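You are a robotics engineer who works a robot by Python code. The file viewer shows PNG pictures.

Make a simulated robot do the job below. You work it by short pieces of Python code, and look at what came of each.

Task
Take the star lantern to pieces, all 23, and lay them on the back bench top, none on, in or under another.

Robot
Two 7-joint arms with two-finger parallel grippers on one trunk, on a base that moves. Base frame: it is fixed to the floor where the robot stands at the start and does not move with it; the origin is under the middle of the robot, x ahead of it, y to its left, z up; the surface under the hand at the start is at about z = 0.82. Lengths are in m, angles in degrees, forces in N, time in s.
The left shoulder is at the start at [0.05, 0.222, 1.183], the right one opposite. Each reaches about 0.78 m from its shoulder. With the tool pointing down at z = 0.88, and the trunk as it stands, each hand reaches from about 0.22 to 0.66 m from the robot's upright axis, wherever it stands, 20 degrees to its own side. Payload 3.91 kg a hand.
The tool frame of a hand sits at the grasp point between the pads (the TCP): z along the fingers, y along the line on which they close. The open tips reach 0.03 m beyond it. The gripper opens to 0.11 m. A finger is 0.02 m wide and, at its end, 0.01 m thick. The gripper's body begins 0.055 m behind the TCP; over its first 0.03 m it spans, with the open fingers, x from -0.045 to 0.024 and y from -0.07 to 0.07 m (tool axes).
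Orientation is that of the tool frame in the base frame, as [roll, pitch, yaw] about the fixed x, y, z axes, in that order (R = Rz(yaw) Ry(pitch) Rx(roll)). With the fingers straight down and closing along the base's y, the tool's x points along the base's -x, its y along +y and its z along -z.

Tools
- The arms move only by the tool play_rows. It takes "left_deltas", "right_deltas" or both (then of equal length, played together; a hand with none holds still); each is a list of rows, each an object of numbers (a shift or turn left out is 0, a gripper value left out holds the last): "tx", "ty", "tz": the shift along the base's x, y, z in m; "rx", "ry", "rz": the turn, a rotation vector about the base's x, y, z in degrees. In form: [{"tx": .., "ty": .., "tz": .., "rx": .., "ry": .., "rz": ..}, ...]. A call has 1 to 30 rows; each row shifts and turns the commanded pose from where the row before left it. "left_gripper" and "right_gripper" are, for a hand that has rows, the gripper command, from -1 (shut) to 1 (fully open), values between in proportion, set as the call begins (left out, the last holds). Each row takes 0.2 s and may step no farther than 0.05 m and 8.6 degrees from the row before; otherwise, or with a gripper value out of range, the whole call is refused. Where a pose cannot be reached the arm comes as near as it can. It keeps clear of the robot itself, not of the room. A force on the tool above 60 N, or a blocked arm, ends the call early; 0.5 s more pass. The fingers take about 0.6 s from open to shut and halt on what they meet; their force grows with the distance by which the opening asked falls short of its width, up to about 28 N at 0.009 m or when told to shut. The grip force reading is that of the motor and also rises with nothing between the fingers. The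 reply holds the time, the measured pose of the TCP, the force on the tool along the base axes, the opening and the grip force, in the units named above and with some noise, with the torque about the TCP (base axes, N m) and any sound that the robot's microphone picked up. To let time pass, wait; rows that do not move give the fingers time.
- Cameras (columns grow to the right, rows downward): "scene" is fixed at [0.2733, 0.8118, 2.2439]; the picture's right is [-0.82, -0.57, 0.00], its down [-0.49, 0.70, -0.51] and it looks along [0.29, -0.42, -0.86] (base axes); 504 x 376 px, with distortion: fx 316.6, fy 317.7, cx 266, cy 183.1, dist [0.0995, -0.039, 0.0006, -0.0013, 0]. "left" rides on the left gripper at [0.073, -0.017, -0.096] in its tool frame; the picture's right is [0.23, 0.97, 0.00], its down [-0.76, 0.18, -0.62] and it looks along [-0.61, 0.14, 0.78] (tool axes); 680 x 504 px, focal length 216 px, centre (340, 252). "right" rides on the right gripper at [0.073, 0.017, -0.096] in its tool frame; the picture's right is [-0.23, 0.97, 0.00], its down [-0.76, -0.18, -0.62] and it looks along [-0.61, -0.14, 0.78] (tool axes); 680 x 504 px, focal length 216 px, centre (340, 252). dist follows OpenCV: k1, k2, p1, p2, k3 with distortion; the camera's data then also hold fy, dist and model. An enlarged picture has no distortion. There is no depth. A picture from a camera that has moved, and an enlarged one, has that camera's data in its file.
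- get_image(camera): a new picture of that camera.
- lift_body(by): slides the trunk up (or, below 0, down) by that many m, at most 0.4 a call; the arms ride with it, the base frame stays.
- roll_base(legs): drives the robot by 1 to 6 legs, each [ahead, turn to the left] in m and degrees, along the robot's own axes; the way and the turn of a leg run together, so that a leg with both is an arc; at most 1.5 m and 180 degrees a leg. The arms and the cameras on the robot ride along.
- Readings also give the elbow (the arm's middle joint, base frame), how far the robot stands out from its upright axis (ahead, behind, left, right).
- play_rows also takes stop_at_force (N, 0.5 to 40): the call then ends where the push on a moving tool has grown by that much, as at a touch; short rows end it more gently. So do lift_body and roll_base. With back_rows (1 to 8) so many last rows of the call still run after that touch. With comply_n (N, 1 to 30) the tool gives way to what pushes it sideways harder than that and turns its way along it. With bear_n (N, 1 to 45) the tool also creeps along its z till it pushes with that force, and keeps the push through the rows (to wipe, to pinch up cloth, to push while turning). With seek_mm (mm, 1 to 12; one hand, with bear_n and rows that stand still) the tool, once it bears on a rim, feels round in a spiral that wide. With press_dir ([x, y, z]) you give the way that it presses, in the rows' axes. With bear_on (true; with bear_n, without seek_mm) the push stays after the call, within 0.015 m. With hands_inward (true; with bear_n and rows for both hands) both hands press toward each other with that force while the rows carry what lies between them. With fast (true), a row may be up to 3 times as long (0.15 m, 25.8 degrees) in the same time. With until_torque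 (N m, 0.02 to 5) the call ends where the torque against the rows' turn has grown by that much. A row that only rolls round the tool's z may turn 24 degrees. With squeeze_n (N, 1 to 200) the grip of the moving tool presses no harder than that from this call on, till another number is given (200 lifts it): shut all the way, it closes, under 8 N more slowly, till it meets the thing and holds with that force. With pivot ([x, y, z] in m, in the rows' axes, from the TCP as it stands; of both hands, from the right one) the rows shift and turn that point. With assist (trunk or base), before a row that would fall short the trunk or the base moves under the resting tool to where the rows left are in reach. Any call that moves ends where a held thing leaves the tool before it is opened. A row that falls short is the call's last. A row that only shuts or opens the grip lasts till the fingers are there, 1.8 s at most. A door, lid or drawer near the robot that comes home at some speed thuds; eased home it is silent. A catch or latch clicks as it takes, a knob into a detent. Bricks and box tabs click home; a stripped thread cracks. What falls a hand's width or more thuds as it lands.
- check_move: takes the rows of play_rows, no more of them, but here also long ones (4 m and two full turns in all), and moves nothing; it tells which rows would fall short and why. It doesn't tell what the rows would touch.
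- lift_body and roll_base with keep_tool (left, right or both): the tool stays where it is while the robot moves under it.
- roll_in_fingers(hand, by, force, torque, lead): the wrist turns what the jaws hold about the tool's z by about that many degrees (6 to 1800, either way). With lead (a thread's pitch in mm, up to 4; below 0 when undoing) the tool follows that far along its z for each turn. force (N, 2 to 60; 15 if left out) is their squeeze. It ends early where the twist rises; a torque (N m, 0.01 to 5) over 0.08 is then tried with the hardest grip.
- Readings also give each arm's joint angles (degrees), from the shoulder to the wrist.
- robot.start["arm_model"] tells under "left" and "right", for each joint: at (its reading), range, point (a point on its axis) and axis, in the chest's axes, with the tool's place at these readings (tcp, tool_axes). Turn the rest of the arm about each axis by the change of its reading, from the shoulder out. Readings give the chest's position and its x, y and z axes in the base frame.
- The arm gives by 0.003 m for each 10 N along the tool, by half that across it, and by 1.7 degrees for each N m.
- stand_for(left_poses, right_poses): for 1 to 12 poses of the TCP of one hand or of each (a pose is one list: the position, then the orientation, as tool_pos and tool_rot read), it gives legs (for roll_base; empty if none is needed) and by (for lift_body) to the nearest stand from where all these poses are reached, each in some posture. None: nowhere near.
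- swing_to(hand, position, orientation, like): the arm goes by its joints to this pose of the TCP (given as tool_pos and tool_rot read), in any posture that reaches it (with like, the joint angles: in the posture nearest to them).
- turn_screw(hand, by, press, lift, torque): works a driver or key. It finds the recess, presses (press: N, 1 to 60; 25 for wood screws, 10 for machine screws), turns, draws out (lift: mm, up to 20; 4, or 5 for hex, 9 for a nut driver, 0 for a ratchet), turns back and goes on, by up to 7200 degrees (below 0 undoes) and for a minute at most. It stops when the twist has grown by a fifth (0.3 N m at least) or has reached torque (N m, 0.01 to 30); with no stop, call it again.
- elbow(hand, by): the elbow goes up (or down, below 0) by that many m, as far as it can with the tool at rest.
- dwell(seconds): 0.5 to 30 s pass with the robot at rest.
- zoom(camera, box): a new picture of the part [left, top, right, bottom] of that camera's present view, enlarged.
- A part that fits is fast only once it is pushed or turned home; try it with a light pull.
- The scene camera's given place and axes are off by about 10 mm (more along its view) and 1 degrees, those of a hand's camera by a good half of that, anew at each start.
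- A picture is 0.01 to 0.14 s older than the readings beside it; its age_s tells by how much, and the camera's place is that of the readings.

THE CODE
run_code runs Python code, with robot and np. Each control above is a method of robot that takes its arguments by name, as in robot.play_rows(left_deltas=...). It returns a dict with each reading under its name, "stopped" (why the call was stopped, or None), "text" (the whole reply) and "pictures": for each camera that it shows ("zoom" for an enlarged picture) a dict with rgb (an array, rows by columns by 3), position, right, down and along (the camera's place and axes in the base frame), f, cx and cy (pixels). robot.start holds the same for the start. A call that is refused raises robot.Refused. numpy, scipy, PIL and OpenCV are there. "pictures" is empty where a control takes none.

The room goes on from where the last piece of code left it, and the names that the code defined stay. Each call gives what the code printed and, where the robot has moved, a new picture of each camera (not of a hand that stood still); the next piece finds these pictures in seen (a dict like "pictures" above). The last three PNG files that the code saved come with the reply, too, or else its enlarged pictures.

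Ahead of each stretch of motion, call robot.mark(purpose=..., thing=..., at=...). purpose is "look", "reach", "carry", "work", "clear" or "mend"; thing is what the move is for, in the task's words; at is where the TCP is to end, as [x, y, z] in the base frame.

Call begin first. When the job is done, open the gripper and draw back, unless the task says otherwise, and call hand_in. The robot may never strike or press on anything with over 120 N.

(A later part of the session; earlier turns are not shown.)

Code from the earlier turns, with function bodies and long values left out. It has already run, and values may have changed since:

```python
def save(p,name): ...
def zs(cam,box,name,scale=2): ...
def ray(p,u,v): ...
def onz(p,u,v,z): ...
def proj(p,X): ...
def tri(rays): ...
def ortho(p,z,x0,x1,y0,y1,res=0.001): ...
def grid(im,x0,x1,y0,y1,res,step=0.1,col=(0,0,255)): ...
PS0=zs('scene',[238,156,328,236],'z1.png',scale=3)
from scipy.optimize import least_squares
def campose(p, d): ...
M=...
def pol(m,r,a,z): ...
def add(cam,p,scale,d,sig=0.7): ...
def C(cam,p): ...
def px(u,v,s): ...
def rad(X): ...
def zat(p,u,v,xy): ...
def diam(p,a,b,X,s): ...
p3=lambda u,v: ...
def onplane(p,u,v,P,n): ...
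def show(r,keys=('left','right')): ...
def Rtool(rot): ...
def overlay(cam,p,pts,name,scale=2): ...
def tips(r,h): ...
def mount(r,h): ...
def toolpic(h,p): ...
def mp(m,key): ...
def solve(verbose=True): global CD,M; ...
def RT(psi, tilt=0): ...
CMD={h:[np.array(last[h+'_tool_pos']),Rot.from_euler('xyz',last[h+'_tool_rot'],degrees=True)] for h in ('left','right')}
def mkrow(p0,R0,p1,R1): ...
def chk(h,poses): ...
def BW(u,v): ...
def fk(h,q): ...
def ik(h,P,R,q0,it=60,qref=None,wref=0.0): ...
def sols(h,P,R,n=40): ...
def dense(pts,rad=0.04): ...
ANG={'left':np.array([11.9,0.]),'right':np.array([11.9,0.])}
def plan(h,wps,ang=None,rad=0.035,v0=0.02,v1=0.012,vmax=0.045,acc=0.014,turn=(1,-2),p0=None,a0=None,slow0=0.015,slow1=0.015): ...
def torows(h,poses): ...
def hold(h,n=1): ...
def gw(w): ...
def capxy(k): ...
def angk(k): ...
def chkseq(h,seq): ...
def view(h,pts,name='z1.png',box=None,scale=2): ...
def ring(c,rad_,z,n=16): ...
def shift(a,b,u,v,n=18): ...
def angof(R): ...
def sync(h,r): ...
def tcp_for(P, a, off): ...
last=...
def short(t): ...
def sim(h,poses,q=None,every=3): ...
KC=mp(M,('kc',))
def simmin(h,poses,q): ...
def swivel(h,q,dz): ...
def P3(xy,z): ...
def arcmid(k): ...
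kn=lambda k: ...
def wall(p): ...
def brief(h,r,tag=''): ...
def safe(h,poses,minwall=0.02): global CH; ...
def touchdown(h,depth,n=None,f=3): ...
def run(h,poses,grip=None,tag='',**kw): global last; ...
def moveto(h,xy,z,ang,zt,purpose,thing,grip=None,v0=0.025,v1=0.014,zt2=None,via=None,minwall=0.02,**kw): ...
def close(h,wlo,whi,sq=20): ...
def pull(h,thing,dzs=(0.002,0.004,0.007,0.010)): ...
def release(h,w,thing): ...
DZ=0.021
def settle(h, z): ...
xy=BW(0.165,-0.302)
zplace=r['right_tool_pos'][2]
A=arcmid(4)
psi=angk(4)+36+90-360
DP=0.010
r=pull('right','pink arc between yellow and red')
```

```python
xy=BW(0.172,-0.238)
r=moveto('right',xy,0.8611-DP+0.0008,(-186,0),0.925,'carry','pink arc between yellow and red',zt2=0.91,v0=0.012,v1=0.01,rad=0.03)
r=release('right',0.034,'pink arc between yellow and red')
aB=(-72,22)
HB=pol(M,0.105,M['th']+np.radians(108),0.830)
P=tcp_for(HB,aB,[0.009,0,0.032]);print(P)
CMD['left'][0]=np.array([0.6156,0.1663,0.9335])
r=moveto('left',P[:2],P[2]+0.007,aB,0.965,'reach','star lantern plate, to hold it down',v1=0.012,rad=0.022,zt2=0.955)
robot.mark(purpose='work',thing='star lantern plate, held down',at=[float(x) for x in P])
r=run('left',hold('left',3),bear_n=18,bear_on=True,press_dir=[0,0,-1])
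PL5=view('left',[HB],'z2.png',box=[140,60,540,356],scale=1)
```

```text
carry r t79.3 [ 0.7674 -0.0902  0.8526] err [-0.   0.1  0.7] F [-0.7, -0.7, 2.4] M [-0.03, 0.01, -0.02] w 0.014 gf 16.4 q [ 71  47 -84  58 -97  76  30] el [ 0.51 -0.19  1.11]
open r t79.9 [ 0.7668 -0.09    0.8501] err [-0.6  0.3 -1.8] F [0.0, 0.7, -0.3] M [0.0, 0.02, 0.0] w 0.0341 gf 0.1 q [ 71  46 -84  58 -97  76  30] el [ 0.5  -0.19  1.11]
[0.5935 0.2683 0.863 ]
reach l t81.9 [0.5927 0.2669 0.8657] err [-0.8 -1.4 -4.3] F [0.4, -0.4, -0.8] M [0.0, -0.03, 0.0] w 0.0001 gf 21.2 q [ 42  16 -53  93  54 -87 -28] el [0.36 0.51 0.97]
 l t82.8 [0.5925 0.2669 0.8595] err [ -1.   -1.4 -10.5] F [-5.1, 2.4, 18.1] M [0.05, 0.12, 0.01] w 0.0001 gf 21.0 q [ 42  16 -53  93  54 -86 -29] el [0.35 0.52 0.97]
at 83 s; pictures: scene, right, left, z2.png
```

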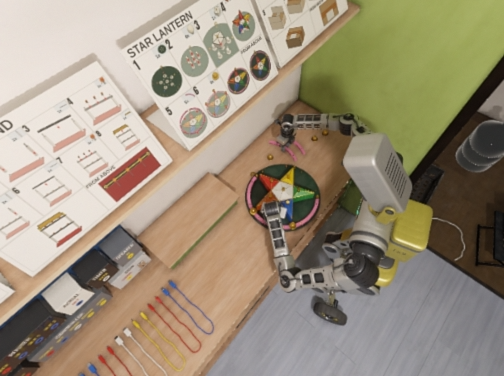

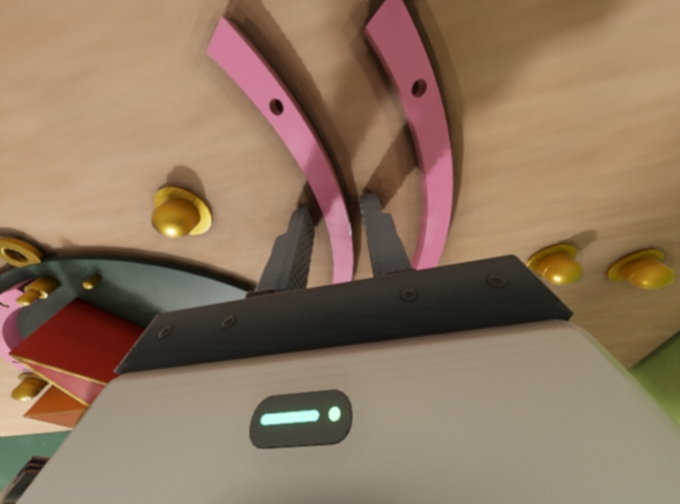

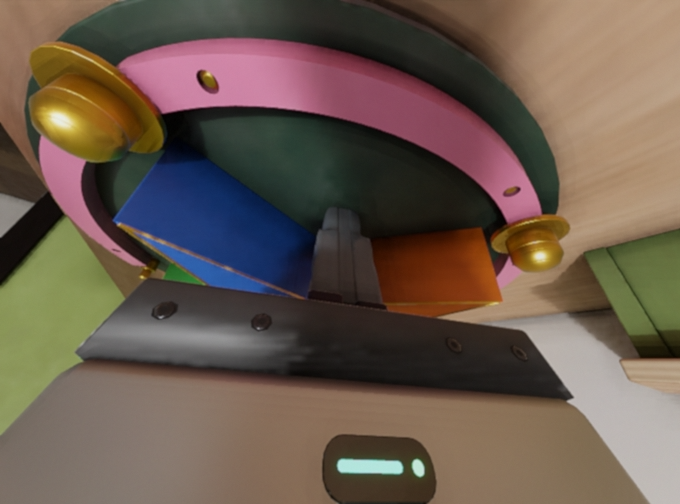

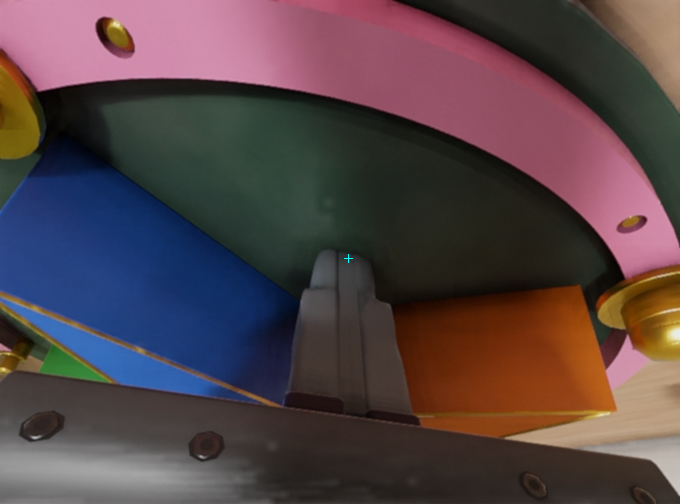

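```python
CMD['left'][0]=np.array(r['left_tool_pos'])
r=moveto('right',kn(4),0.921,(-112,0),0.93,'reach','yellow star point',zt2=0.97,rad=0.03)
r=close('right',0.010,0.018);zg=r['right_tool_pos'][2]
r=pull('right','yellow star point')
PR6=view('right',[mp(M,('tip',4)),mp(M,('cor',3)),mp(M,('cor',4))],box=[140,20,540,316],scale=1)
```

```text
reach r t86.0 [0.6319 0.0912 0.9211] err [-2.9  0.9  0.1] F [1.0, 0.4, -0.6] M [0.02, -0.01, 0.02] w 0.0341 gf 0.0 q [  77   44  -87  102 -100   86    2] el [ 0.52 -0.17  1.13]
close r t87.7 [0.6319 0.0912 0.9214] err [-2.9  0.9  0.4] F [-0.2, -0.6, 2.5] M [-0.01, 0.03, 0.03] w 0.0138 gf 16.5 q [  77   44  -87  102 -100   86    2] el [ 0.52 -0.17  1.13]
    !! ['heard: pop']
pull r t88.8 [0.6334 0.091  0.9292] err [-1.4  0.7 -1.8] F [0.3, 0.5, -0.3] M [0.02, 0.04, 0.0] w 0.0138 gf 17.1 q [  78   44  -86  103 -100   87    2] el [ 0.52 -0.17  1.14]
     other F [-4.9, 1.5, 19.7]
at 89 s; pictures: scene, right, z1.png
```

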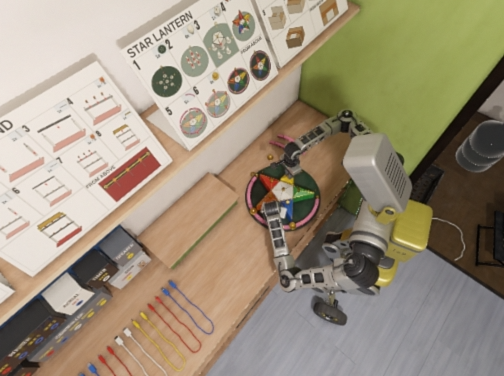

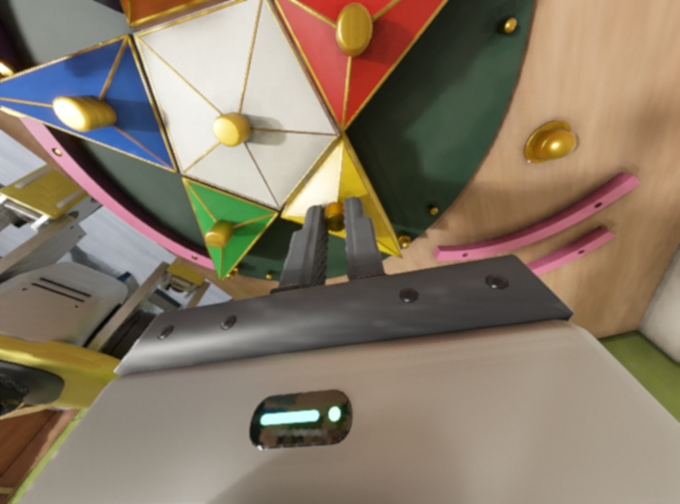

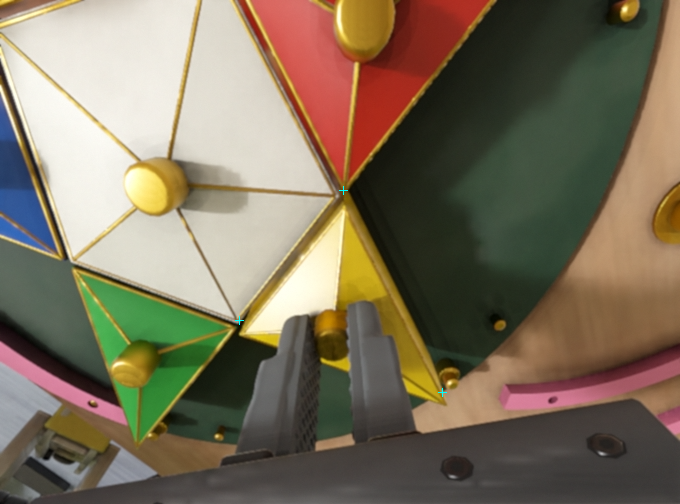

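```python
xy=BW(0.137,-0.465)
r=moveto('right',xy,zg-DP+0.001,(-40,0),0.995,'carry','yellow star point',zt2=0.96,v0=0.012,v1=0.01,rad=0.028,slow0=0.035)
r=release('right',0.034,'yellow star point')
PS7=zs('scene',[238,110,368,236],'z1.png')
```

```text
carry r t92.7 [ 0.7109 -0.3133  0.9122] err [-0.7 -0.2 -0.2] F [0.8, 0.0, 1.9] M [0.0, 0.04, 0.0] w 0.0138 gf 17.0 q [  74   70  -83   54  -90   80 -144] el [ 0.43 -0.27  1.15]
open r t93.3 [ 0.7107 -0.313   0.9106] err [-0.9  0.1 -1.8] F [0.4, -0.5, 0.0] M [0.02, 0.01, -0.02] w 0.0336 gf 0.0 q [  73   70  -83   54  -90   80 -144] el [ 0.43 -0.27  1.15]
at 93 s; pictures: scene, right, z1.png
```

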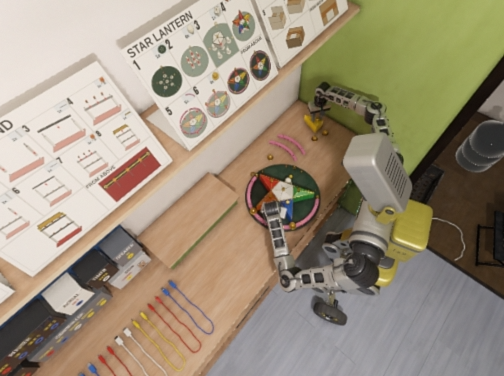

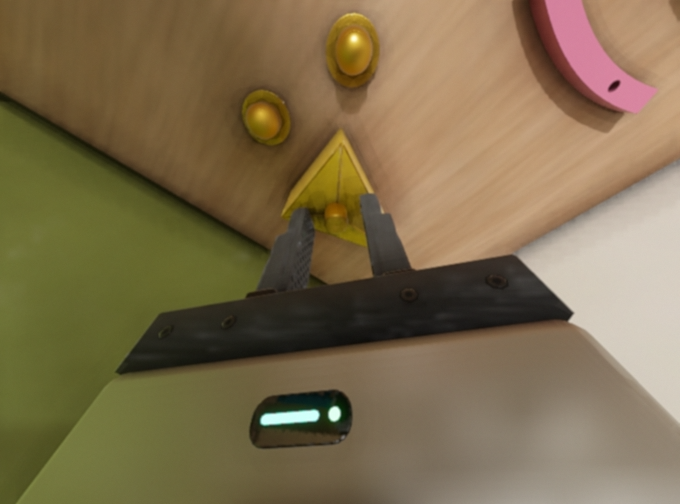

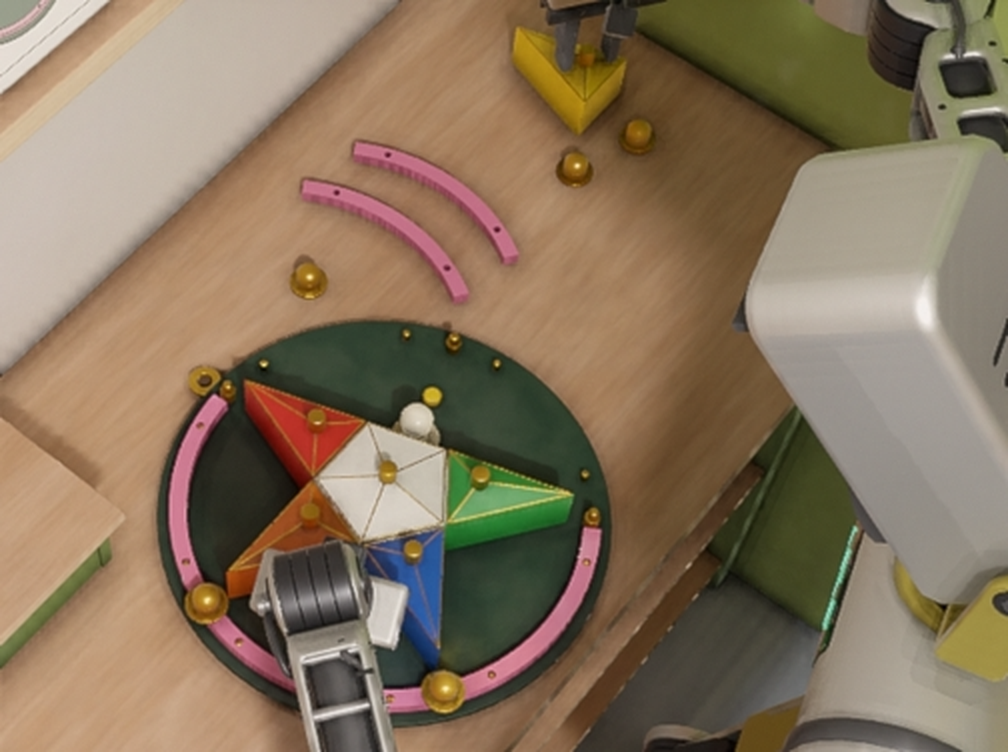

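```python
r=moveto('right',kn(0),0.921,(-20,0),0.965,'reach','red star point',zt2=0.965,rad=0.03)
PR7=view('right',[mp(M,('knob',0))],box=[60,20,400,272],scale=2)
r=close('right',0.010,0.018);zg=r['right_tool_pos'][2]
r=pull('right','red star point')
```

```text
reach r t97.0 [0.6932 0.1566 0.9199] err [ 1.1  0.5 -1.1] F [-0.1, 0.8, 1.0] M [0.03, 0.02, 0.05] w 0.0336 gf 0.0 q [ 80  28 -88  79 -98  86 -96] el [ 0.55 -0.09  1.13]
close r t98.1 [0.6929 0.1565 0.9192] err [ 0.8  0.4 -1.8] F [-0.1, -0.5, 1.0] M [0.0, 0.0, 0.03] w 0.0134 gf 17.1 q [ 80  28 -88  80 -98  86 -96] el [ 0.54 -0.09  1.13]
    !! ['heard: pop']
pull r t99.2 [0.6915 0.1552 0.9296] err [-0.6 -0.9 -1.4] F [0.5, -0.2, -0.9] M [-0.01, 0.01, -0.01] w 0.0134 gf 16.6 q [ 81  28 -87  80 -98  87 -96] el [ 0.55 -0.09  1.14]
     other F [-4.8, 1.9, 18.1]
at 99 s; pictures: scene, right, z1.png
```

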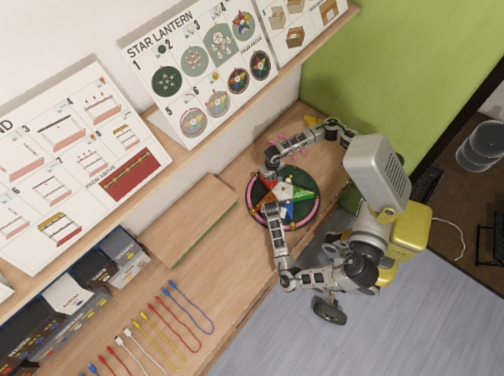

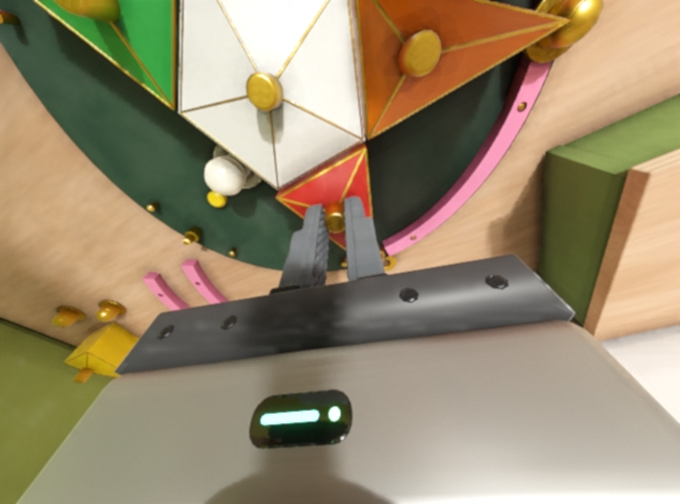

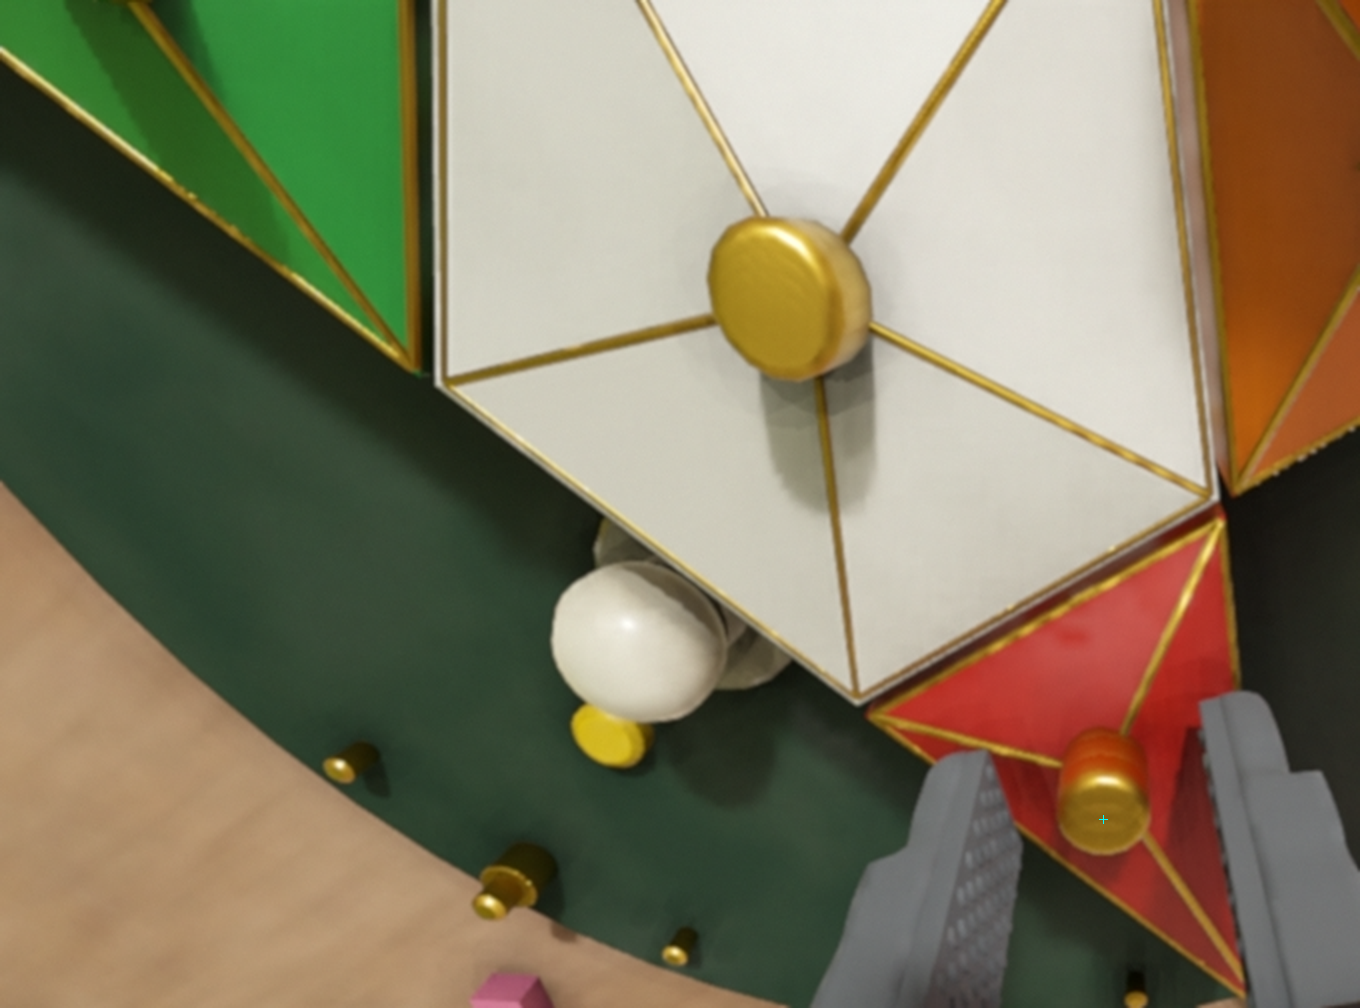

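```python
xy=BW(0.168,-0.372)
r=moveto('right',xy,0.9195-DP+0.0015,(-20,0),0.995,'carry','red star point',zt2=0.96,v0=0.012,v1=0.01,rad=0.028,slow0=0.035)
r=release('right',0.034,'red star point')
X,e=tri([ray(C('right',PR7),*px(638,641,2)),ray(C('scene',PS7),*px(416,418,2))]);print(X,e,rad(X),np.degrees(np.arctan2(X[1]-M['cy'],X[0]-M['cx'])))
PS8=zs('scene',[256,165,306,203],'z1.png')
```

```text
carry r t102.7 [ 0.7505 -0.223   0.9118] err [-0.6  0.4  0.8] F [-0.8, 0.3, 2.3] M [-0.02, 0.0, 0.06] w 0.0134 gf 17.0 q [  77   60  -85   56  -92   82 -152] el [ 0.47 -0.24  1.14]
open r t103.4 [ 0.7517 -0.2226  0.9088] err [ 0.6  0.8 -2.2] F [0.5, -0.1, 0.1] M [0.02, 0.0, 0.0] w 0.0336 gf 0.0 q [  77   60  -85   56  -92   81 -152] el [ 0.47 -0.24  1.14]
[0.6339 0.0931 0.8652] [0.0012928044382748635, 0.0012928044382747221] 0.07119156252541375 -77.2372200380134
at 103 s; pictures: scene, right, z1.png
```

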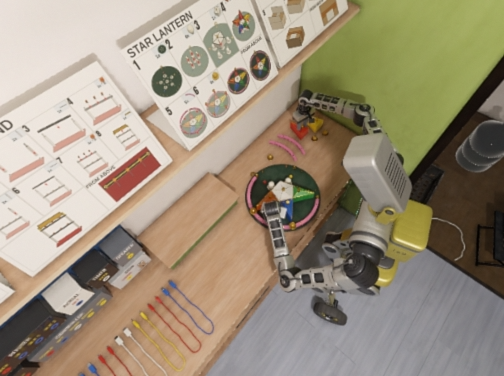

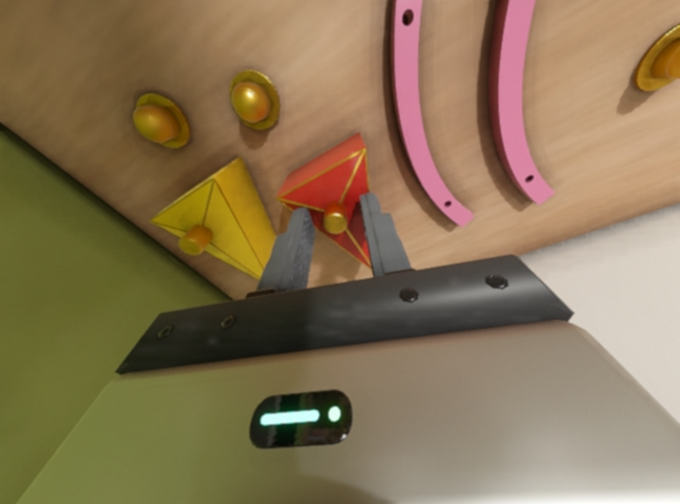

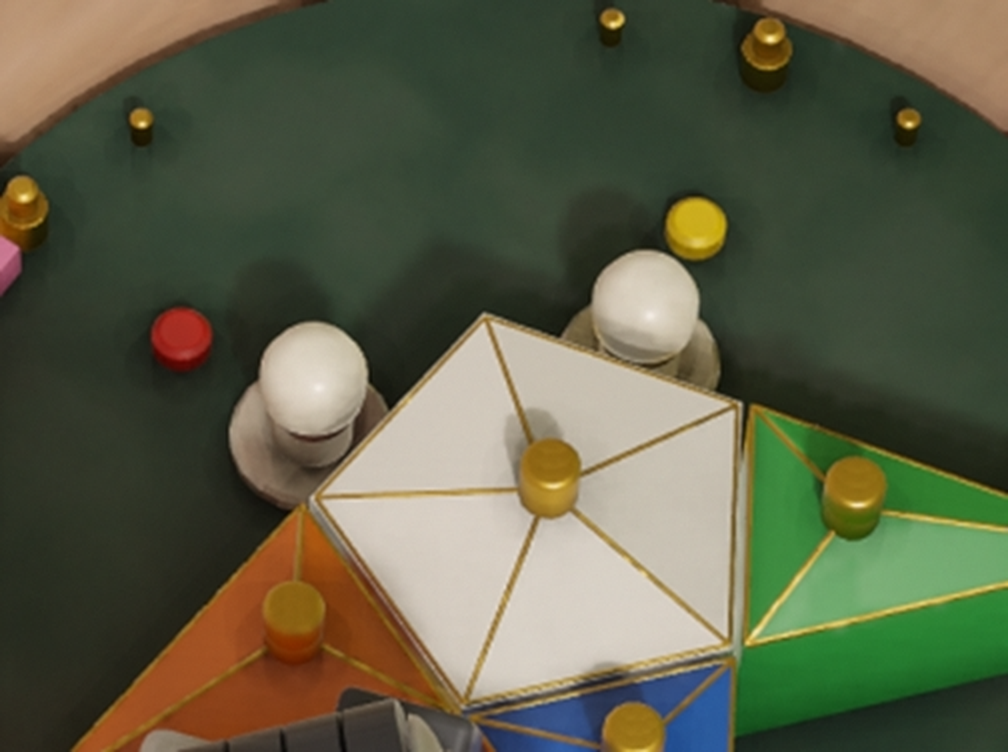

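```python
r=moveto('right',kn(3),0.921,(8,0),0.965,'reach','green star point',zt2=0.965,rad=0.03)
r=close('right',0.010,0.018);zg=r['right_tool_pos'][2]
r=pull('right','green star point')
if abs(r['right_force'][2])<2.5:
    xy=BW(0.0,-0.28)
    r=moveto('right',xy,zg-DP+0.0015,(-28,0),0.995,'carry','green star point',zt2=0.96,v0=0.012,v1=0.01,rad=0.028,slow0=0.035)
    r=release('right',0.04,'green star point')
    PS9=zs('scene',[262,168,322,213],'z1.png')
```

```text
reach r t107.2 [0.5549 0.1248 0.9214] err [0.4 0.4 0.4] F [0.4, 0.4, -0.6] M [0.0, 0.03, 0.0] w 0.0336 gf 0.1 q [  78   42  -89  117 -101   88 -101] el [ 0.52 -0.16  1.13]
close r t108.5 [0.5554 0.1247 0.9218] err [0.9 0.3 0.8] F [2.4, -1.3, 0.7] M [0.07, -0.1, 0.03] w 0.014 gf 16.9 q [  78   42  -89  117 -102   88 -101] el [ 0.52 -0.16  1.13]
pull r t109.7 [0.5547 0.1251 0.9298] err [ 0.2  0.7 -1.2] F [-1.0, 1.3, 0.4] M [0.02, -0.01, 0.0] w 0.014 gf 16.5 q [  78   42  -88  118 -100   89 -100] el [ 0.52 -0.16  1.13]
    !! ['heard: pop']
     other F [-3.8, 2.8, 18.8]
carry r t112.6 [ 0.5936 -0.1174  0.9129] err [ 1.3 -1.2 -0.4] F [-0.3, 0.6, 3.4] M [0.0, 0.06, 0.03] w 0.014 gf 16.8 q [  71   81  -84  113  -98   80 -108] el [ 0.38 -0.3   1.16]
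open r t113.2 [ 0.5925 -0.1158  0.9103] err [ 0.2  0.4 -3. ] F [-0.2, -0.6, -0.2] M [-0.01, -0.01, 0.01] w 0.0397 gf 0.1 q [  71   81  -84  114  -98   79 -107] el [ 0.38 -0.3   1.15]
at 113 s; pictures: scene, right, z1.png
```

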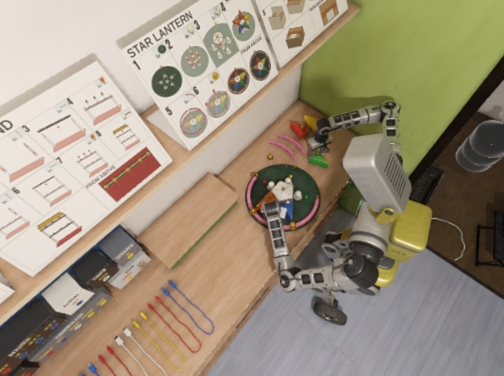

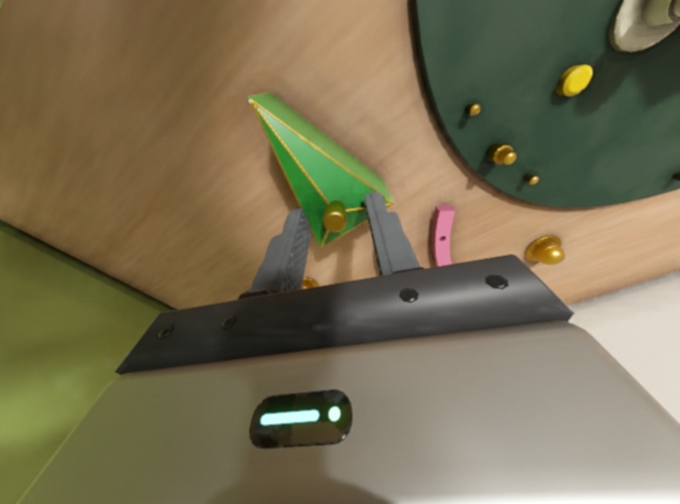

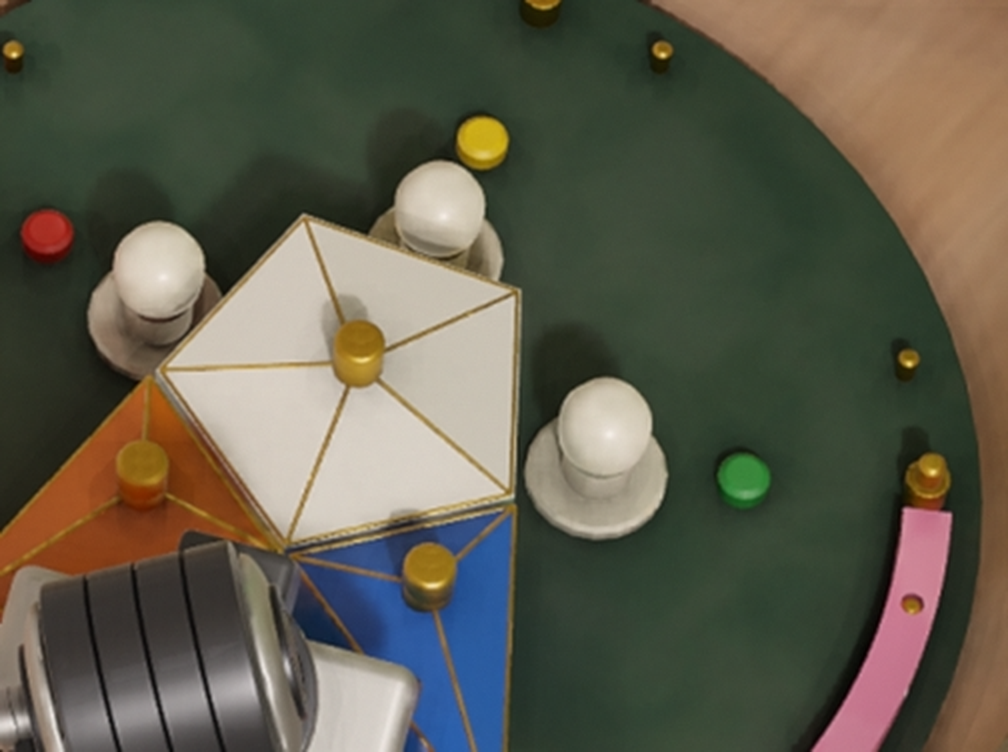

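```python
S9=C('scene',PS9)
ob=[(S9,0,px(159,270,2)),(S9,4,px(440,207,2)),(S9,3,px(605,426,2)),(C('right',PR7),4,px(638,641,2))]
f=lambda x:np.concatenate([proj(p,pol(M,x[0],M['th']+k*2*np.pi/5,x[1]))[0]-uv for p,k,uv in ob])
s=least_squares(f,[0.07,0.865],x_scale=1e-3);print(s.x,s.fun)
for k,uv in ((2,(429,567)),(1,(142,463))): print('knob check',zat(S9,*px(*uv,2),kn(k)))
RB,ZB=s.x
def bulb(k): return pol(M,RB,M['th']+k*2*np.pi/5,ZB)
OFFB=[0,0,0.023]
def sq(h,seq,q=None):
    q=np.array(last[h+'_joint angles']) if q is None else q;p0,a0=CMD[h][0],ANG[h]
    for n,P,a,zt in seq:
        ps_=plan(h,[P3(p0,zt),P3(P,zt),P],ang=a,p0=p0,a0=a0)
        q,m,zl,e=simmin(h,ps_,q);print('  ',n,len(ps_),np.round(q),'wall',m,'elz',zl,e,np.round(fk(h,q)[2][3],2));p0,a0=P,a
    return q
def bp(k,a): return tcp_for(bulb(k),a,OFFB),a
def pp(u,v,a): return tcp_for(P3(BW(u,v),0.832),a,OFFB),a
sq('right',[('R',*bp(0,(-5,-28)),.96),('p1',*pp(.25,.035,(15,40)),.93),('Y',*bp(4,(-68,-28)),.95),('p2',*pp(.255,-.045,(5,40)),.93),('G',*bp(3,(-140,-28)),.95),('p3',*pp(.27,-.125,(-5,40)),.93)])
print(short(chkseq('right',[(P3(CMD['right'][0],.96),ANG['right']),(bp(0,(-5,-28))[0]+[0,0,.06],(-5,-28)),bp(0,(-5,-28)),(bp(0,(-5,-28))[0]+[0,0,.04],(-5,-28)),(pp(.25,.035,(15,40))[0]+[0,0,.05],(15,40)),pp(.25,.035,(15,40))])))
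```

```text
[0.0738 0.8594] [-0.1786 -0.4202 -1.1808  0.5342 -0.9424 -0.9189  3.037   3.1468]
knob check (np.float64(0.90008524922724), np.float64(0.0003735782346193142))
knob check (np.float64(0.9009527448467307), np.float64(5.67506339604082e-05))
   R 12 [  76.    8.  -85.   30.  -82.  101. -141.] wall 0.033 elz 1.105 0.0 [0.55 0.01 1.1 ]
   p1 14 [  73.   19.  -96.   54. -129.   41. -127.] wall 0.285 elz 1.09 0.0 [ 0.54 -0.05  1.09]
   Y 20 [ 62.  52. -76.  92. -81.  70. -67.] wall 0.13 elz 1.09 0.0 [ 0.48 -0.21  1.09]
   p2 18 [  72.   30.  -95.   64. -135.   46. -116.] wall 0.132 elz 1.093 0.0 [ 0.53 -0.1   1.09]
   G 26 [  48.   55.  -75.  133. -142.   72.   50.] wall 0.114 elz 1.054 0.0 [ 0.44 -0.23  1.05]
   p3 24 [  72.   37.  -95.   64. -136.   47. -112.] wall 0.114 elz 1.058 0.0 [ 0.52 -0.14  1.1 ]
OK
at 113 s; pictures: scene
```

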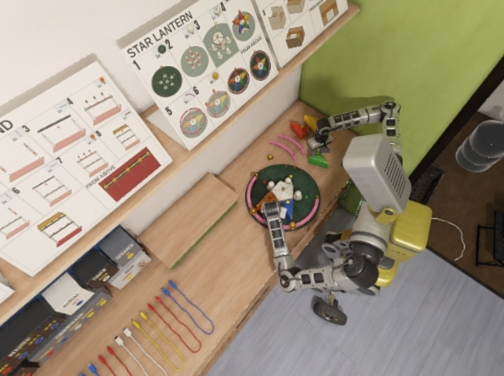

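```python
RB,ZB=0.073,0.862
P,a=bp(4,(-70,-28))
r=moveto('right',P[:2],P[2]+0.025,a,0.955,'reach','bulb under the yellow point',zt2=0.945,rad=0.025,v1=0.02)
def sph(c,rr,n=12): return [c+rr*np.array([np.cos(t),np.sin(t),0]) for t in np.linspace(0,2*np.pi,n,endpoint=False)]+[c]
PR8=view('right',sph(bulb(4),0.0133)+[bulb(0),bulb(3),mp(M,('kc',))]+tips(r,'right'),box=[150,0,530,282])
```

```text
reach r t115.7 [0.6381 0.0787 0.9068] err [-0.1 -2.6 -0.5] F [0.3, 0.7, 0.3] M [0.01, -0.01, 0.0] w 0.0397 gf 0.0 q [ 70  55 -83  96 -77  68 -64] el [ 0.48 -0.22  1.11]
at 116 s; pictures: scene, right, z1.png
```

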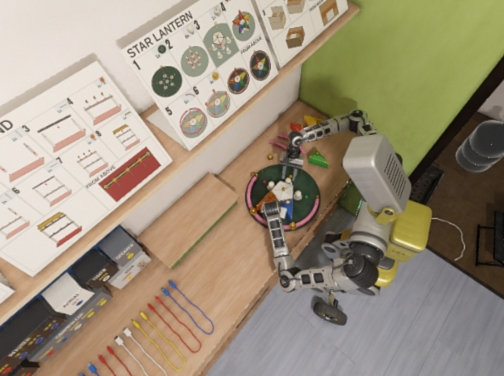

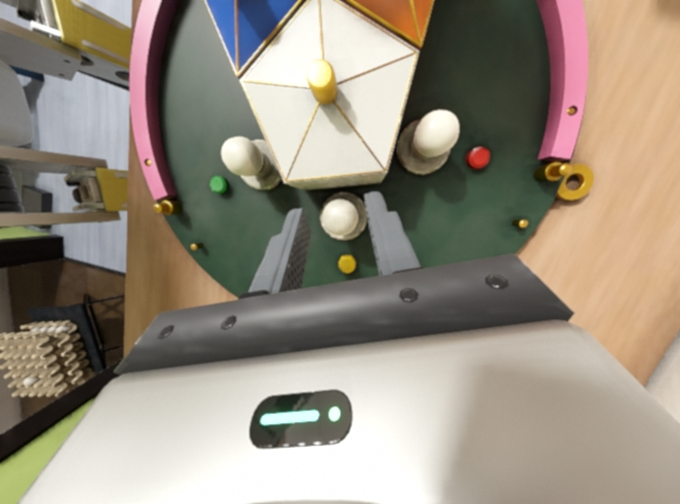

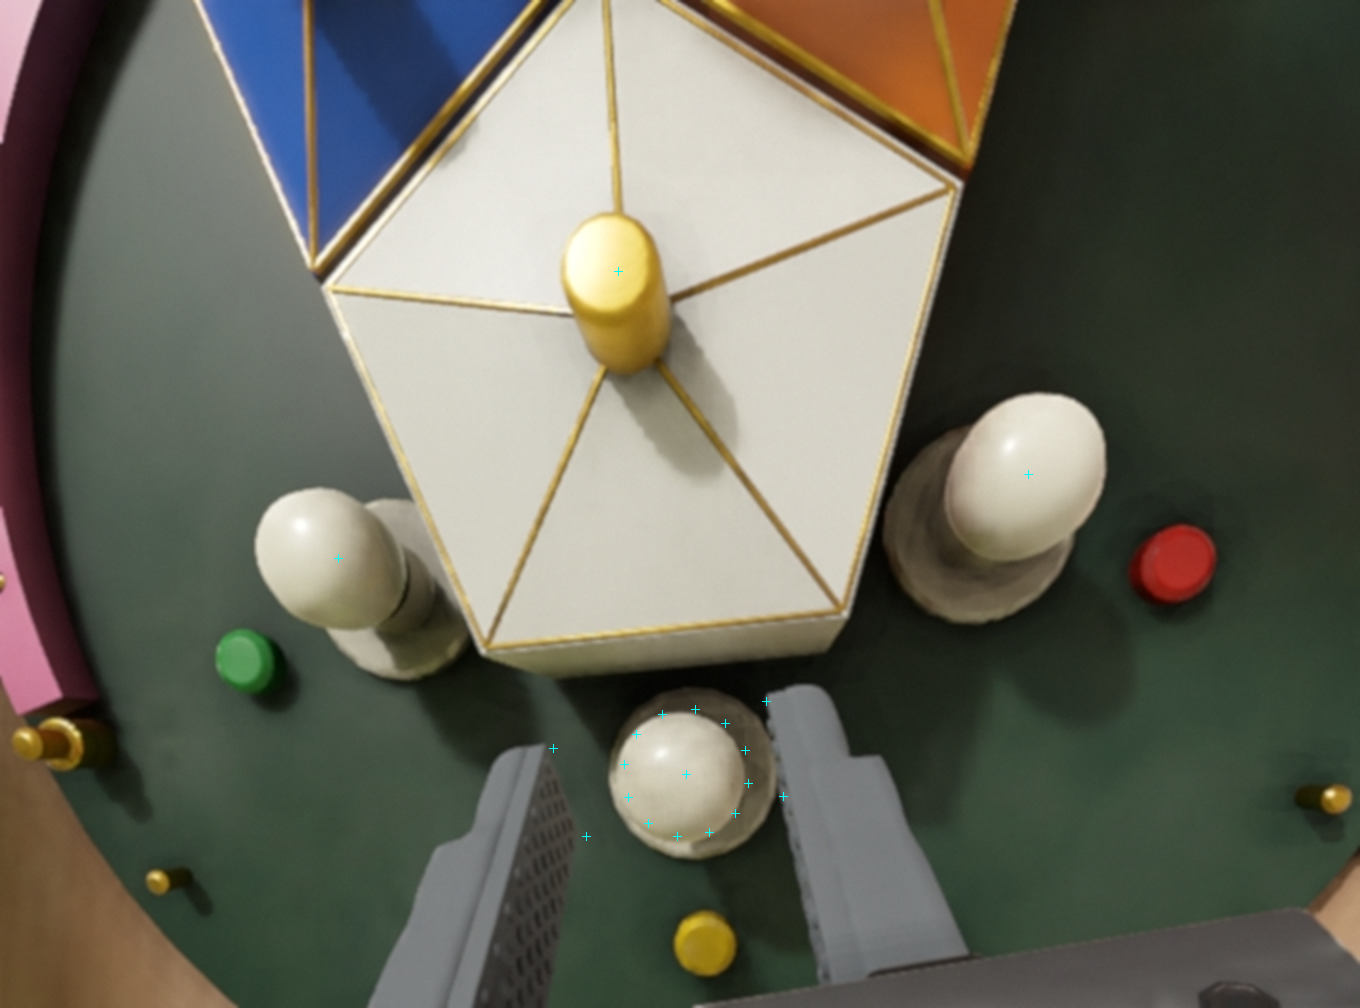

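```python
robot.mark(purpose='reach',thing='bulb under the yellow point',at=[float(x) for x in P])
r=run('right',plan('right',[P+[0,0.001,0]]))
r=close('right',0.02,0.03,sq=15)
def pullf(h,thing,f=14):
    p0=CMD[h][0].copy();robot.mark(purpose='work',thing=thing,at=[float(x) for x in p0+[0,0,0.012]])
    r=run(h,[(p0+[0,0,dz],ANG[h].copy()) for dz in (0.002,0.004,0.008,0.012)],tag='pull',stop_at_force=f)
    o='left' if h=='right' else 'right';print('     other F',r[o+'_force']);return r
r=pullf('right','bulb under the yellow point')
PR9=view('right',[bulb(4)],box=[250,150,430,284],scale=1)
PS9=zs('scene',[262,160,322,205],'z2.png',scale=1)
```

```text
r t116.7 [0.6379 0.0807 0.8829] err [-0.3 -1.6  0.6] F [-1.0, -0.8, -0.5] M [0.0, 0.01, -0.01] w 0.0397 gf 0.0 q [ 68  54 -83  94 -78  66 -65] el [ 0.48 -0.22  1.11]
close r t117.7 [0.638  0.0806 0.8824] err [-0.2 -1.7  0.1] F [-1.1, 0.5, -0.2] M [-0.01, 0.03, 0.02] w 0.0255 gf 13.1 q [ 68  54 -84  94 -78  66 -65] el [ 0.48 -0.22  1.1 ]
pull r t119.1 [0.6388 0.0824 0.8928] err [ 0.6  0.1 -1.5] F [-0.2, 2.7, -10.9] M [-0.08, -0.01, 0.08] w 0.0255 gf 13.6 q [ 69  54 -83  95 -78  67 -64] el [ 0.48 -0.21  1.11]
     other F [-5.6, 3.2, 19.3]
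at 119 s; pictures: scene, right, z1.png, z2.png
```

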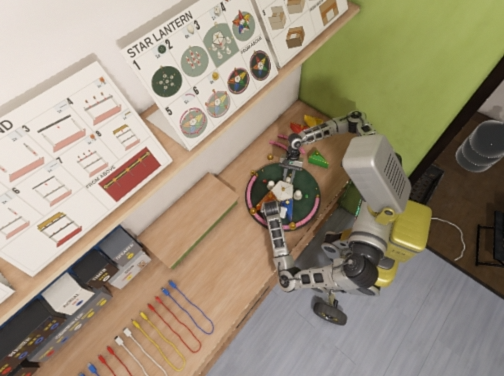

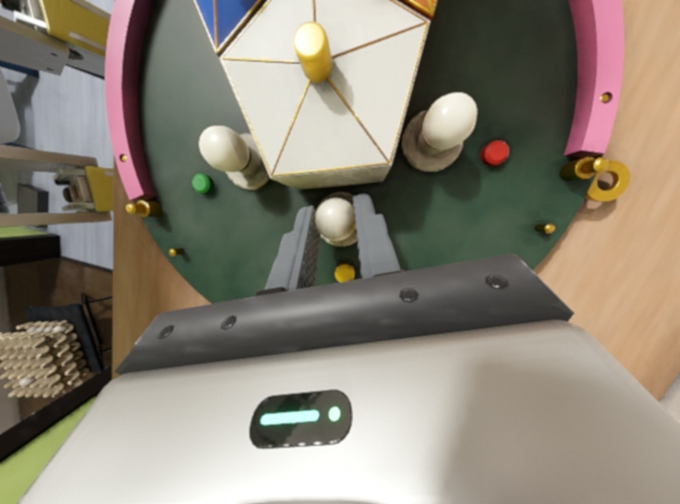

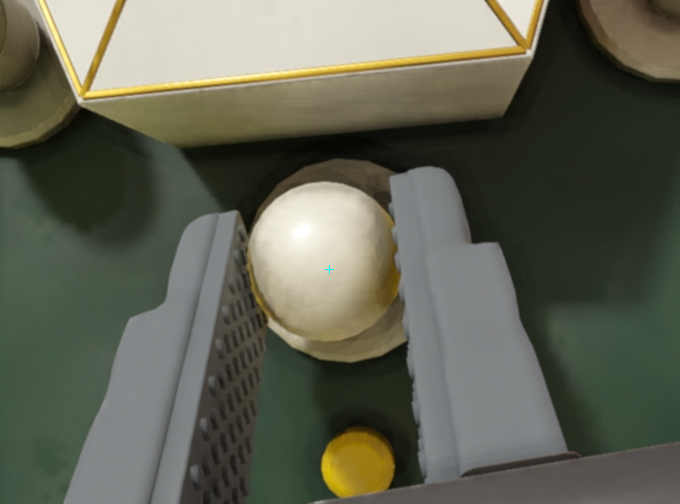

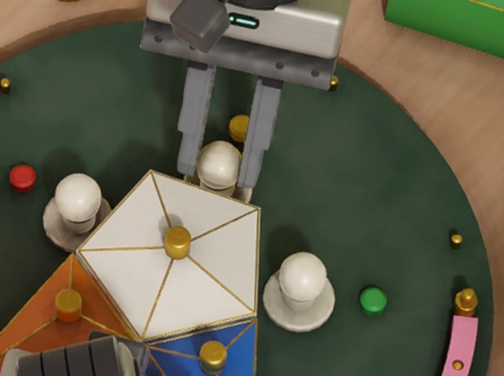

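```python
robot.mark(purpose='work',thing='bulb under the yellow point',at=[float(x) for x in P])
p0=CMD['right'][0].copy()
r=run('right',[(p0-[0,0,dz],ANG['right'].copy()) for dz in (0.003,0.007,0.010,0.012,0.012,0.012)])
brief('left',r,'-')
Bc=CMD['right'][0]+RT(*ANG['right']).apply(OFFB)
r=run('right',[(tcp_for(Bc,(-70+d,-28),OFFB),np.array([-70.+d,-28.])) for d in (3,7,11,15,19,22)],until_torque=0.2)
print(r['right_tool_rot'],ANG['right'])
PR9=view('right',[bulb(4),bulb(0),bulb(3)],box=[150,0,530,282],scale=1)
```

```text
r t120.6 [0.6387 0.0807 0.8832] err [ 0.5 -1.6  0.9] F [-0.1, -2.3, -5.2] M [-0.08, -0.02, 0.03] w 0.0255 gf 13.9 q [ 68  54 -83  94 -78  66 -65] el [ 0.48 -0.21  1.1 ]
- l t120.6 [0.5934 0.2671 0.8581] err [ 0.9  0.2 -1.4] F [-2.6, 1.7, 16.4] M [0.06, 0.1, -0.02] w 0.0001 gf 20.7 q [ 42  16 -53  93  54 -86 -28] el [0.36 0.51 0.97]
 r t122.5 [0.6419 0.083  0.8851] err [ 0.1 -1.4  2.8] F [-2.1, -0.8, -4.3] M [0.04, 0.01, -0.1] w 0.025 gf 13.5 q [ 69  47 -83  84 -75  78 -88] el [ 0.5  -0.19  1.1 ]
[-179.9, -28.1, 131.5] [-48. -28.]
at 122 s; pictures: scene, right, z1.png
```

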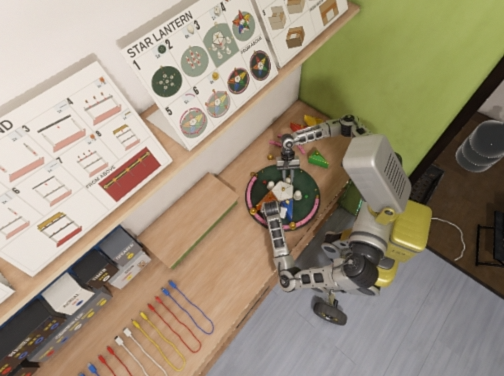

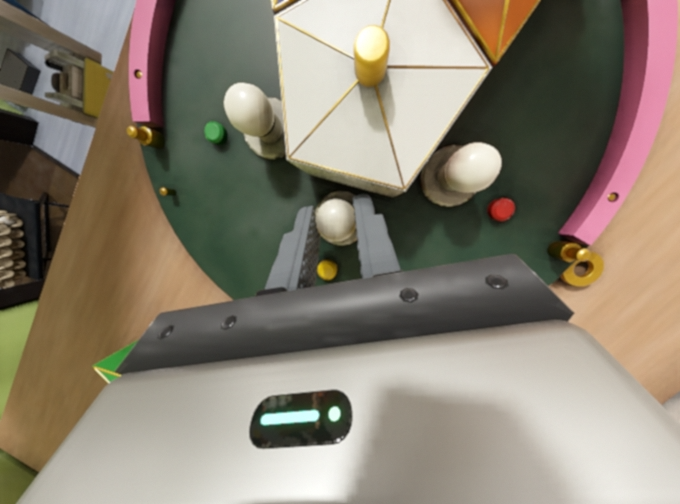

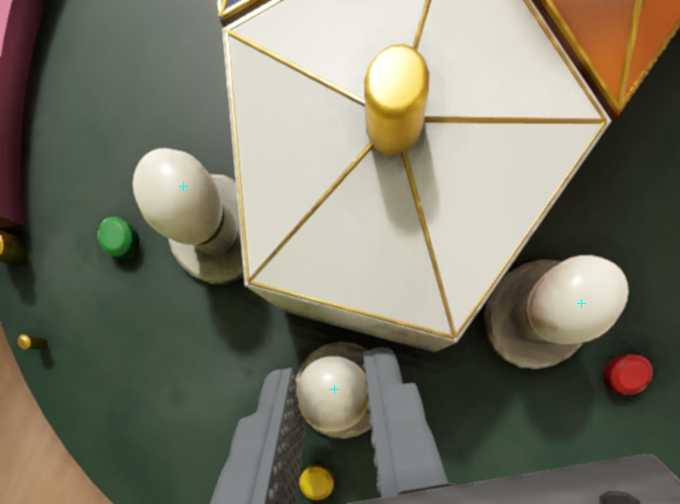

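```python
CH=[np.array(last['chest position']),np.array(last['chest axes']).T]
HR=pol(M,0.115,M['th']+np.radians(252),0.828)
for aa in [(35,25),(50,25)]:
    sq('right',[('hold',tcp_for(HR,aa,[0.009,0,0.03]),aa,0.94)])
def arcpt(k,d=0): return pol(M,M['Rp'],M['th']+np.radians(72*k+36+d),0)[:2]
aRO=(angk(0)+36+22-90,14)
PRO=tcp_for(P3(arcpt(0,22),0.833),aRO,[0,0,0.03])
def arcplace(u,v,d):  # grip point d degrees from the middle, arc along u bulging to +v
    return BW(u-M['Rp']*np.sin(np.radians(d)),v-M['Rp']*(1-np.cos(np.radians(d))))
q=sq('left',[('capB',P3(capxy(2),.877),(-41,0),.93),('pl',P3(BW(-.015,.39),.857),(-20,0),.92),('capO',P3(capxy(1),.877),(45,0),.93),('pl',P3(BW(-.02,.33),.857),(30,0),.92),
('RO',PRO,aRO,.93),('pl',P3(arcplace(-.075,.568,22),.852),(17,14),.93),('OB',P3(arcpt(1),.861),(13,0),.92),('pl',P3(BW(-.075,.512),.852),(-5,0),.92),('BG',P3(arcpt(2),.861),(-95,0),.95),('pl',P3(BW(-.075,.456),.852),(-185,0),.95),
('Ok',P3(kn(1),.921),(-30,0),.97),('pl',P3(BW(.02,.255),.912),(-102,0),.99),('Bk',P3(kn(2),.921),(0,0),.97),('pl',P3(BW(-.14,.225),.912),(-144,0),.99),('C',P3(KC,.921),(-145,0),.97),('pl',P3(BW(-.12,.345),.912),(-145,0),.99)])
```

```text
hold 18 [  67.   66.  -99.  129. -137.   57. -126.] wall 0.075 elz 1.106 0.0 [ 0.44 -0.26  1.12]
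   hold 19 [  67.   68.  -97.  127. -128.   51. -149.] wall 0.066 elz 1.106 0.0 [ 0.43 -0.27  1.12]
   capB 10 [  43.   16.  -63.  111.   49. -112.   23.] wall 0.835 elz 0.971 0.0 [0.36 0.51 0.97]
   pl 12 [ 54.  32. -50.  67.  55. -94.  -8.] wall 0.842 elz 0.974 0.0 [0.35 0.59 1.04]
   capO 13 [  58.   -1.  -49.   56.   40. -100.   73.] wall 0.779 elz 1.031 0.0 [0.43 0.44 1.03]
   pl 10 [  48.   26.  -44.   76.   48. -101.   48.] wall 0.78 elz 1.007 0.0 [0.35 0.57 1.01]
   RO 14 [ 60.   4. -58.  57.  51. -81.  -6.] wall 0.802 elz 1.01 0.0 [0.42 0.47 1.03]
   pl 17 [ 29.  62. -31.  83.  63. -74.  14.] wall 0.804 elz 1.034 0.0 [0.2  0.68 1.05]
   OB 15 [  47.   16.  -56.   92.   48. -106.   58.] wall 0.848 elz 0.986 0.0 [0.37 0.52 0.99]
   pl 14 [ 51.  45. -45.  63.  60. -91.  -9.] wall 0.849 elz 0.989 0.0 [0.3  0.64 1.05]
   BG 20 [  52.    4.  -83.  106.   54. -103.  -11.] wall 0.786 elz 0.996 0.0 [0.4  0.46 1.  ]
   pl 19 [  82.   51. -104.   75.   90.  -69. -172.] wall 0.786 elz 1.0 0.0005 [0.32 0.66 1.14]
   Ok 26 [  89.   -1. -103.   65.   95.  -78.   24.] wall 0.786 elz 1.148 0.0 [0.46 0.45 1.17]
   pl 15 [  88.   24. -101.   71.   92.  -78.  -66.] wall 0.787 elz 1.161 0.0 [0.42 0.56 1.16]
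   Bk 17 [  91.    4. -104.   89.   92.  -76.   73.] wall 0.811 elz 1.167 0.0 [0.46 0.47 1.18]
   pl 24 [  89.   43. -104.  117.   82.  -78.  -81.] wall 0.812 elz 1.167 0.0 [0.35 0.64 1.17]
   C 11 [ 87.  -9. -99.  65.  91. -81. -83.] wall 0.743 elz 1.157 0.0 [0.47 0.4  1.16]
   pl 15 [  88.   56. -102.  106.   85.  -77. -107.] wall 0.744 elz 1.162 0.0 [0.3  0.68 1.17]
at 122 s; pictures: none, as the robot has not moved
```

```python
r=release('right',0.032,'bulb under the yellow point')
p0=CMD['right'][0].copy()
robot.mark(purpose='clear',thing='bulb under the yellow point',at=[float(x) for x in p0+[0,-0.008,0.04]])
r=run('right',plan('right',[p0+[0,-0.008,0.04]],v1=0.03))
aR=(48,25);P=tcp_for(HR,aR,[0.009,0,0.03])
ps_=plan('right',[P3(P,0.925),P+[0,0,0.007]],ang=aR,turn=(0,-2),rad=0.015,v0=0.03)
safe('right',ps_)
robot.mark(purpose='reach',thing='star lantern plate, to hold it down',at=[float(x) for x in P])
r=run('right',ps_,grip=-1,squeeze_n=20)
robot.mark(purpose='work',thing='star lantern plate, held down',at=[float(x) for x in P])
r=run('right',hold('right',3),bear_n=22,bear_on=True,press_dir=[0,0,-1])
CMD['right'][0]=np.array(r['right_tool_pos']);brief('left',r,'-')
PS10=robot.zoom(camera='scene',box=[238,156,328,236])['pictures']['zoom']
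overlay('scene',PS10,[mp(M,('pin',k,s)) for k in range(5) for s in(-1,1)]+[mp(M,('knob',k)) for k in (1,2)]+[mp(M,('kc',))],'z1.png',2)
for n,(u,v) in dict(orangecap=(335,779),pinRO=(318,359),pinO=(286,681),pinO2=(411,869),pinG=(1229,680)).items():
    print(n,shift(PS0,PS10,u//3,v//3,n=12))
```

```text
open r t124.3 [0.6416 0.083  0.8853] err [-0.2 -1.4  3. ] F [0.2, 0.7, 0.2] M [0.01, -0.02, 0.0] w 0.0317 gf 0.0 q [ 69  47 -82  84 -75  78 -88] el [ 0.5  -0.18  1.1 ]
 r t125.9 [0.6423 0.0755 0.9206] err [ 0.5 -0.9 -1.7] F [0.3, -0.5, -0.8] M [-0.02, 0.0, -0.01] w 0.0317 gf 0.0 q [ 72  49 -81  87 -73  82 -86] el [ 0.5  -0.19  1.11]
 r t130.0 [0.5697 0.0538 0.8645] err [-0.5  0.4 -1.5] F [0.0, 0.3, 0.3] M [0.01, 0.0, -0.04] w 0.0 gf 20.2 q [  66   68  -96  128 -129   53 -146] el [ 0.43 -0.27  1.12]
 r t130.8 [0.5699 0.0532 0.8591] err [-0.3 -0.2 -6.9] F [-1.4, -4.9, 20.9] M [-0.07, 0.04, -0.05] w 0.0 gf 19.8 q [  66   68  -96  127 -130   52 -146] el [ 0.43 -0.27  1.12]
- l t130.8 [0.5933 0.2671 0.8581] err [ 0.8  0.2 -1.4] F [0.7, 2.5, 16.8] M [0.06, -0.03, -0.02] w 0.0001 gf 20.6 q [ 42  16 -53  93  54 -86 -28] el [0.35 0.51 0.97]
orangecap [-0.6  -0.12  0.99]
pinRO [-0.94  0.07  0.99]
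pinO [-0.57 -0.13  0.99]
pinO2 [-0.47 -0.14  0.98]
pinG [-0.62 -0.81  0.99]
at 131 s; pictures: scene, right, z1.png
```

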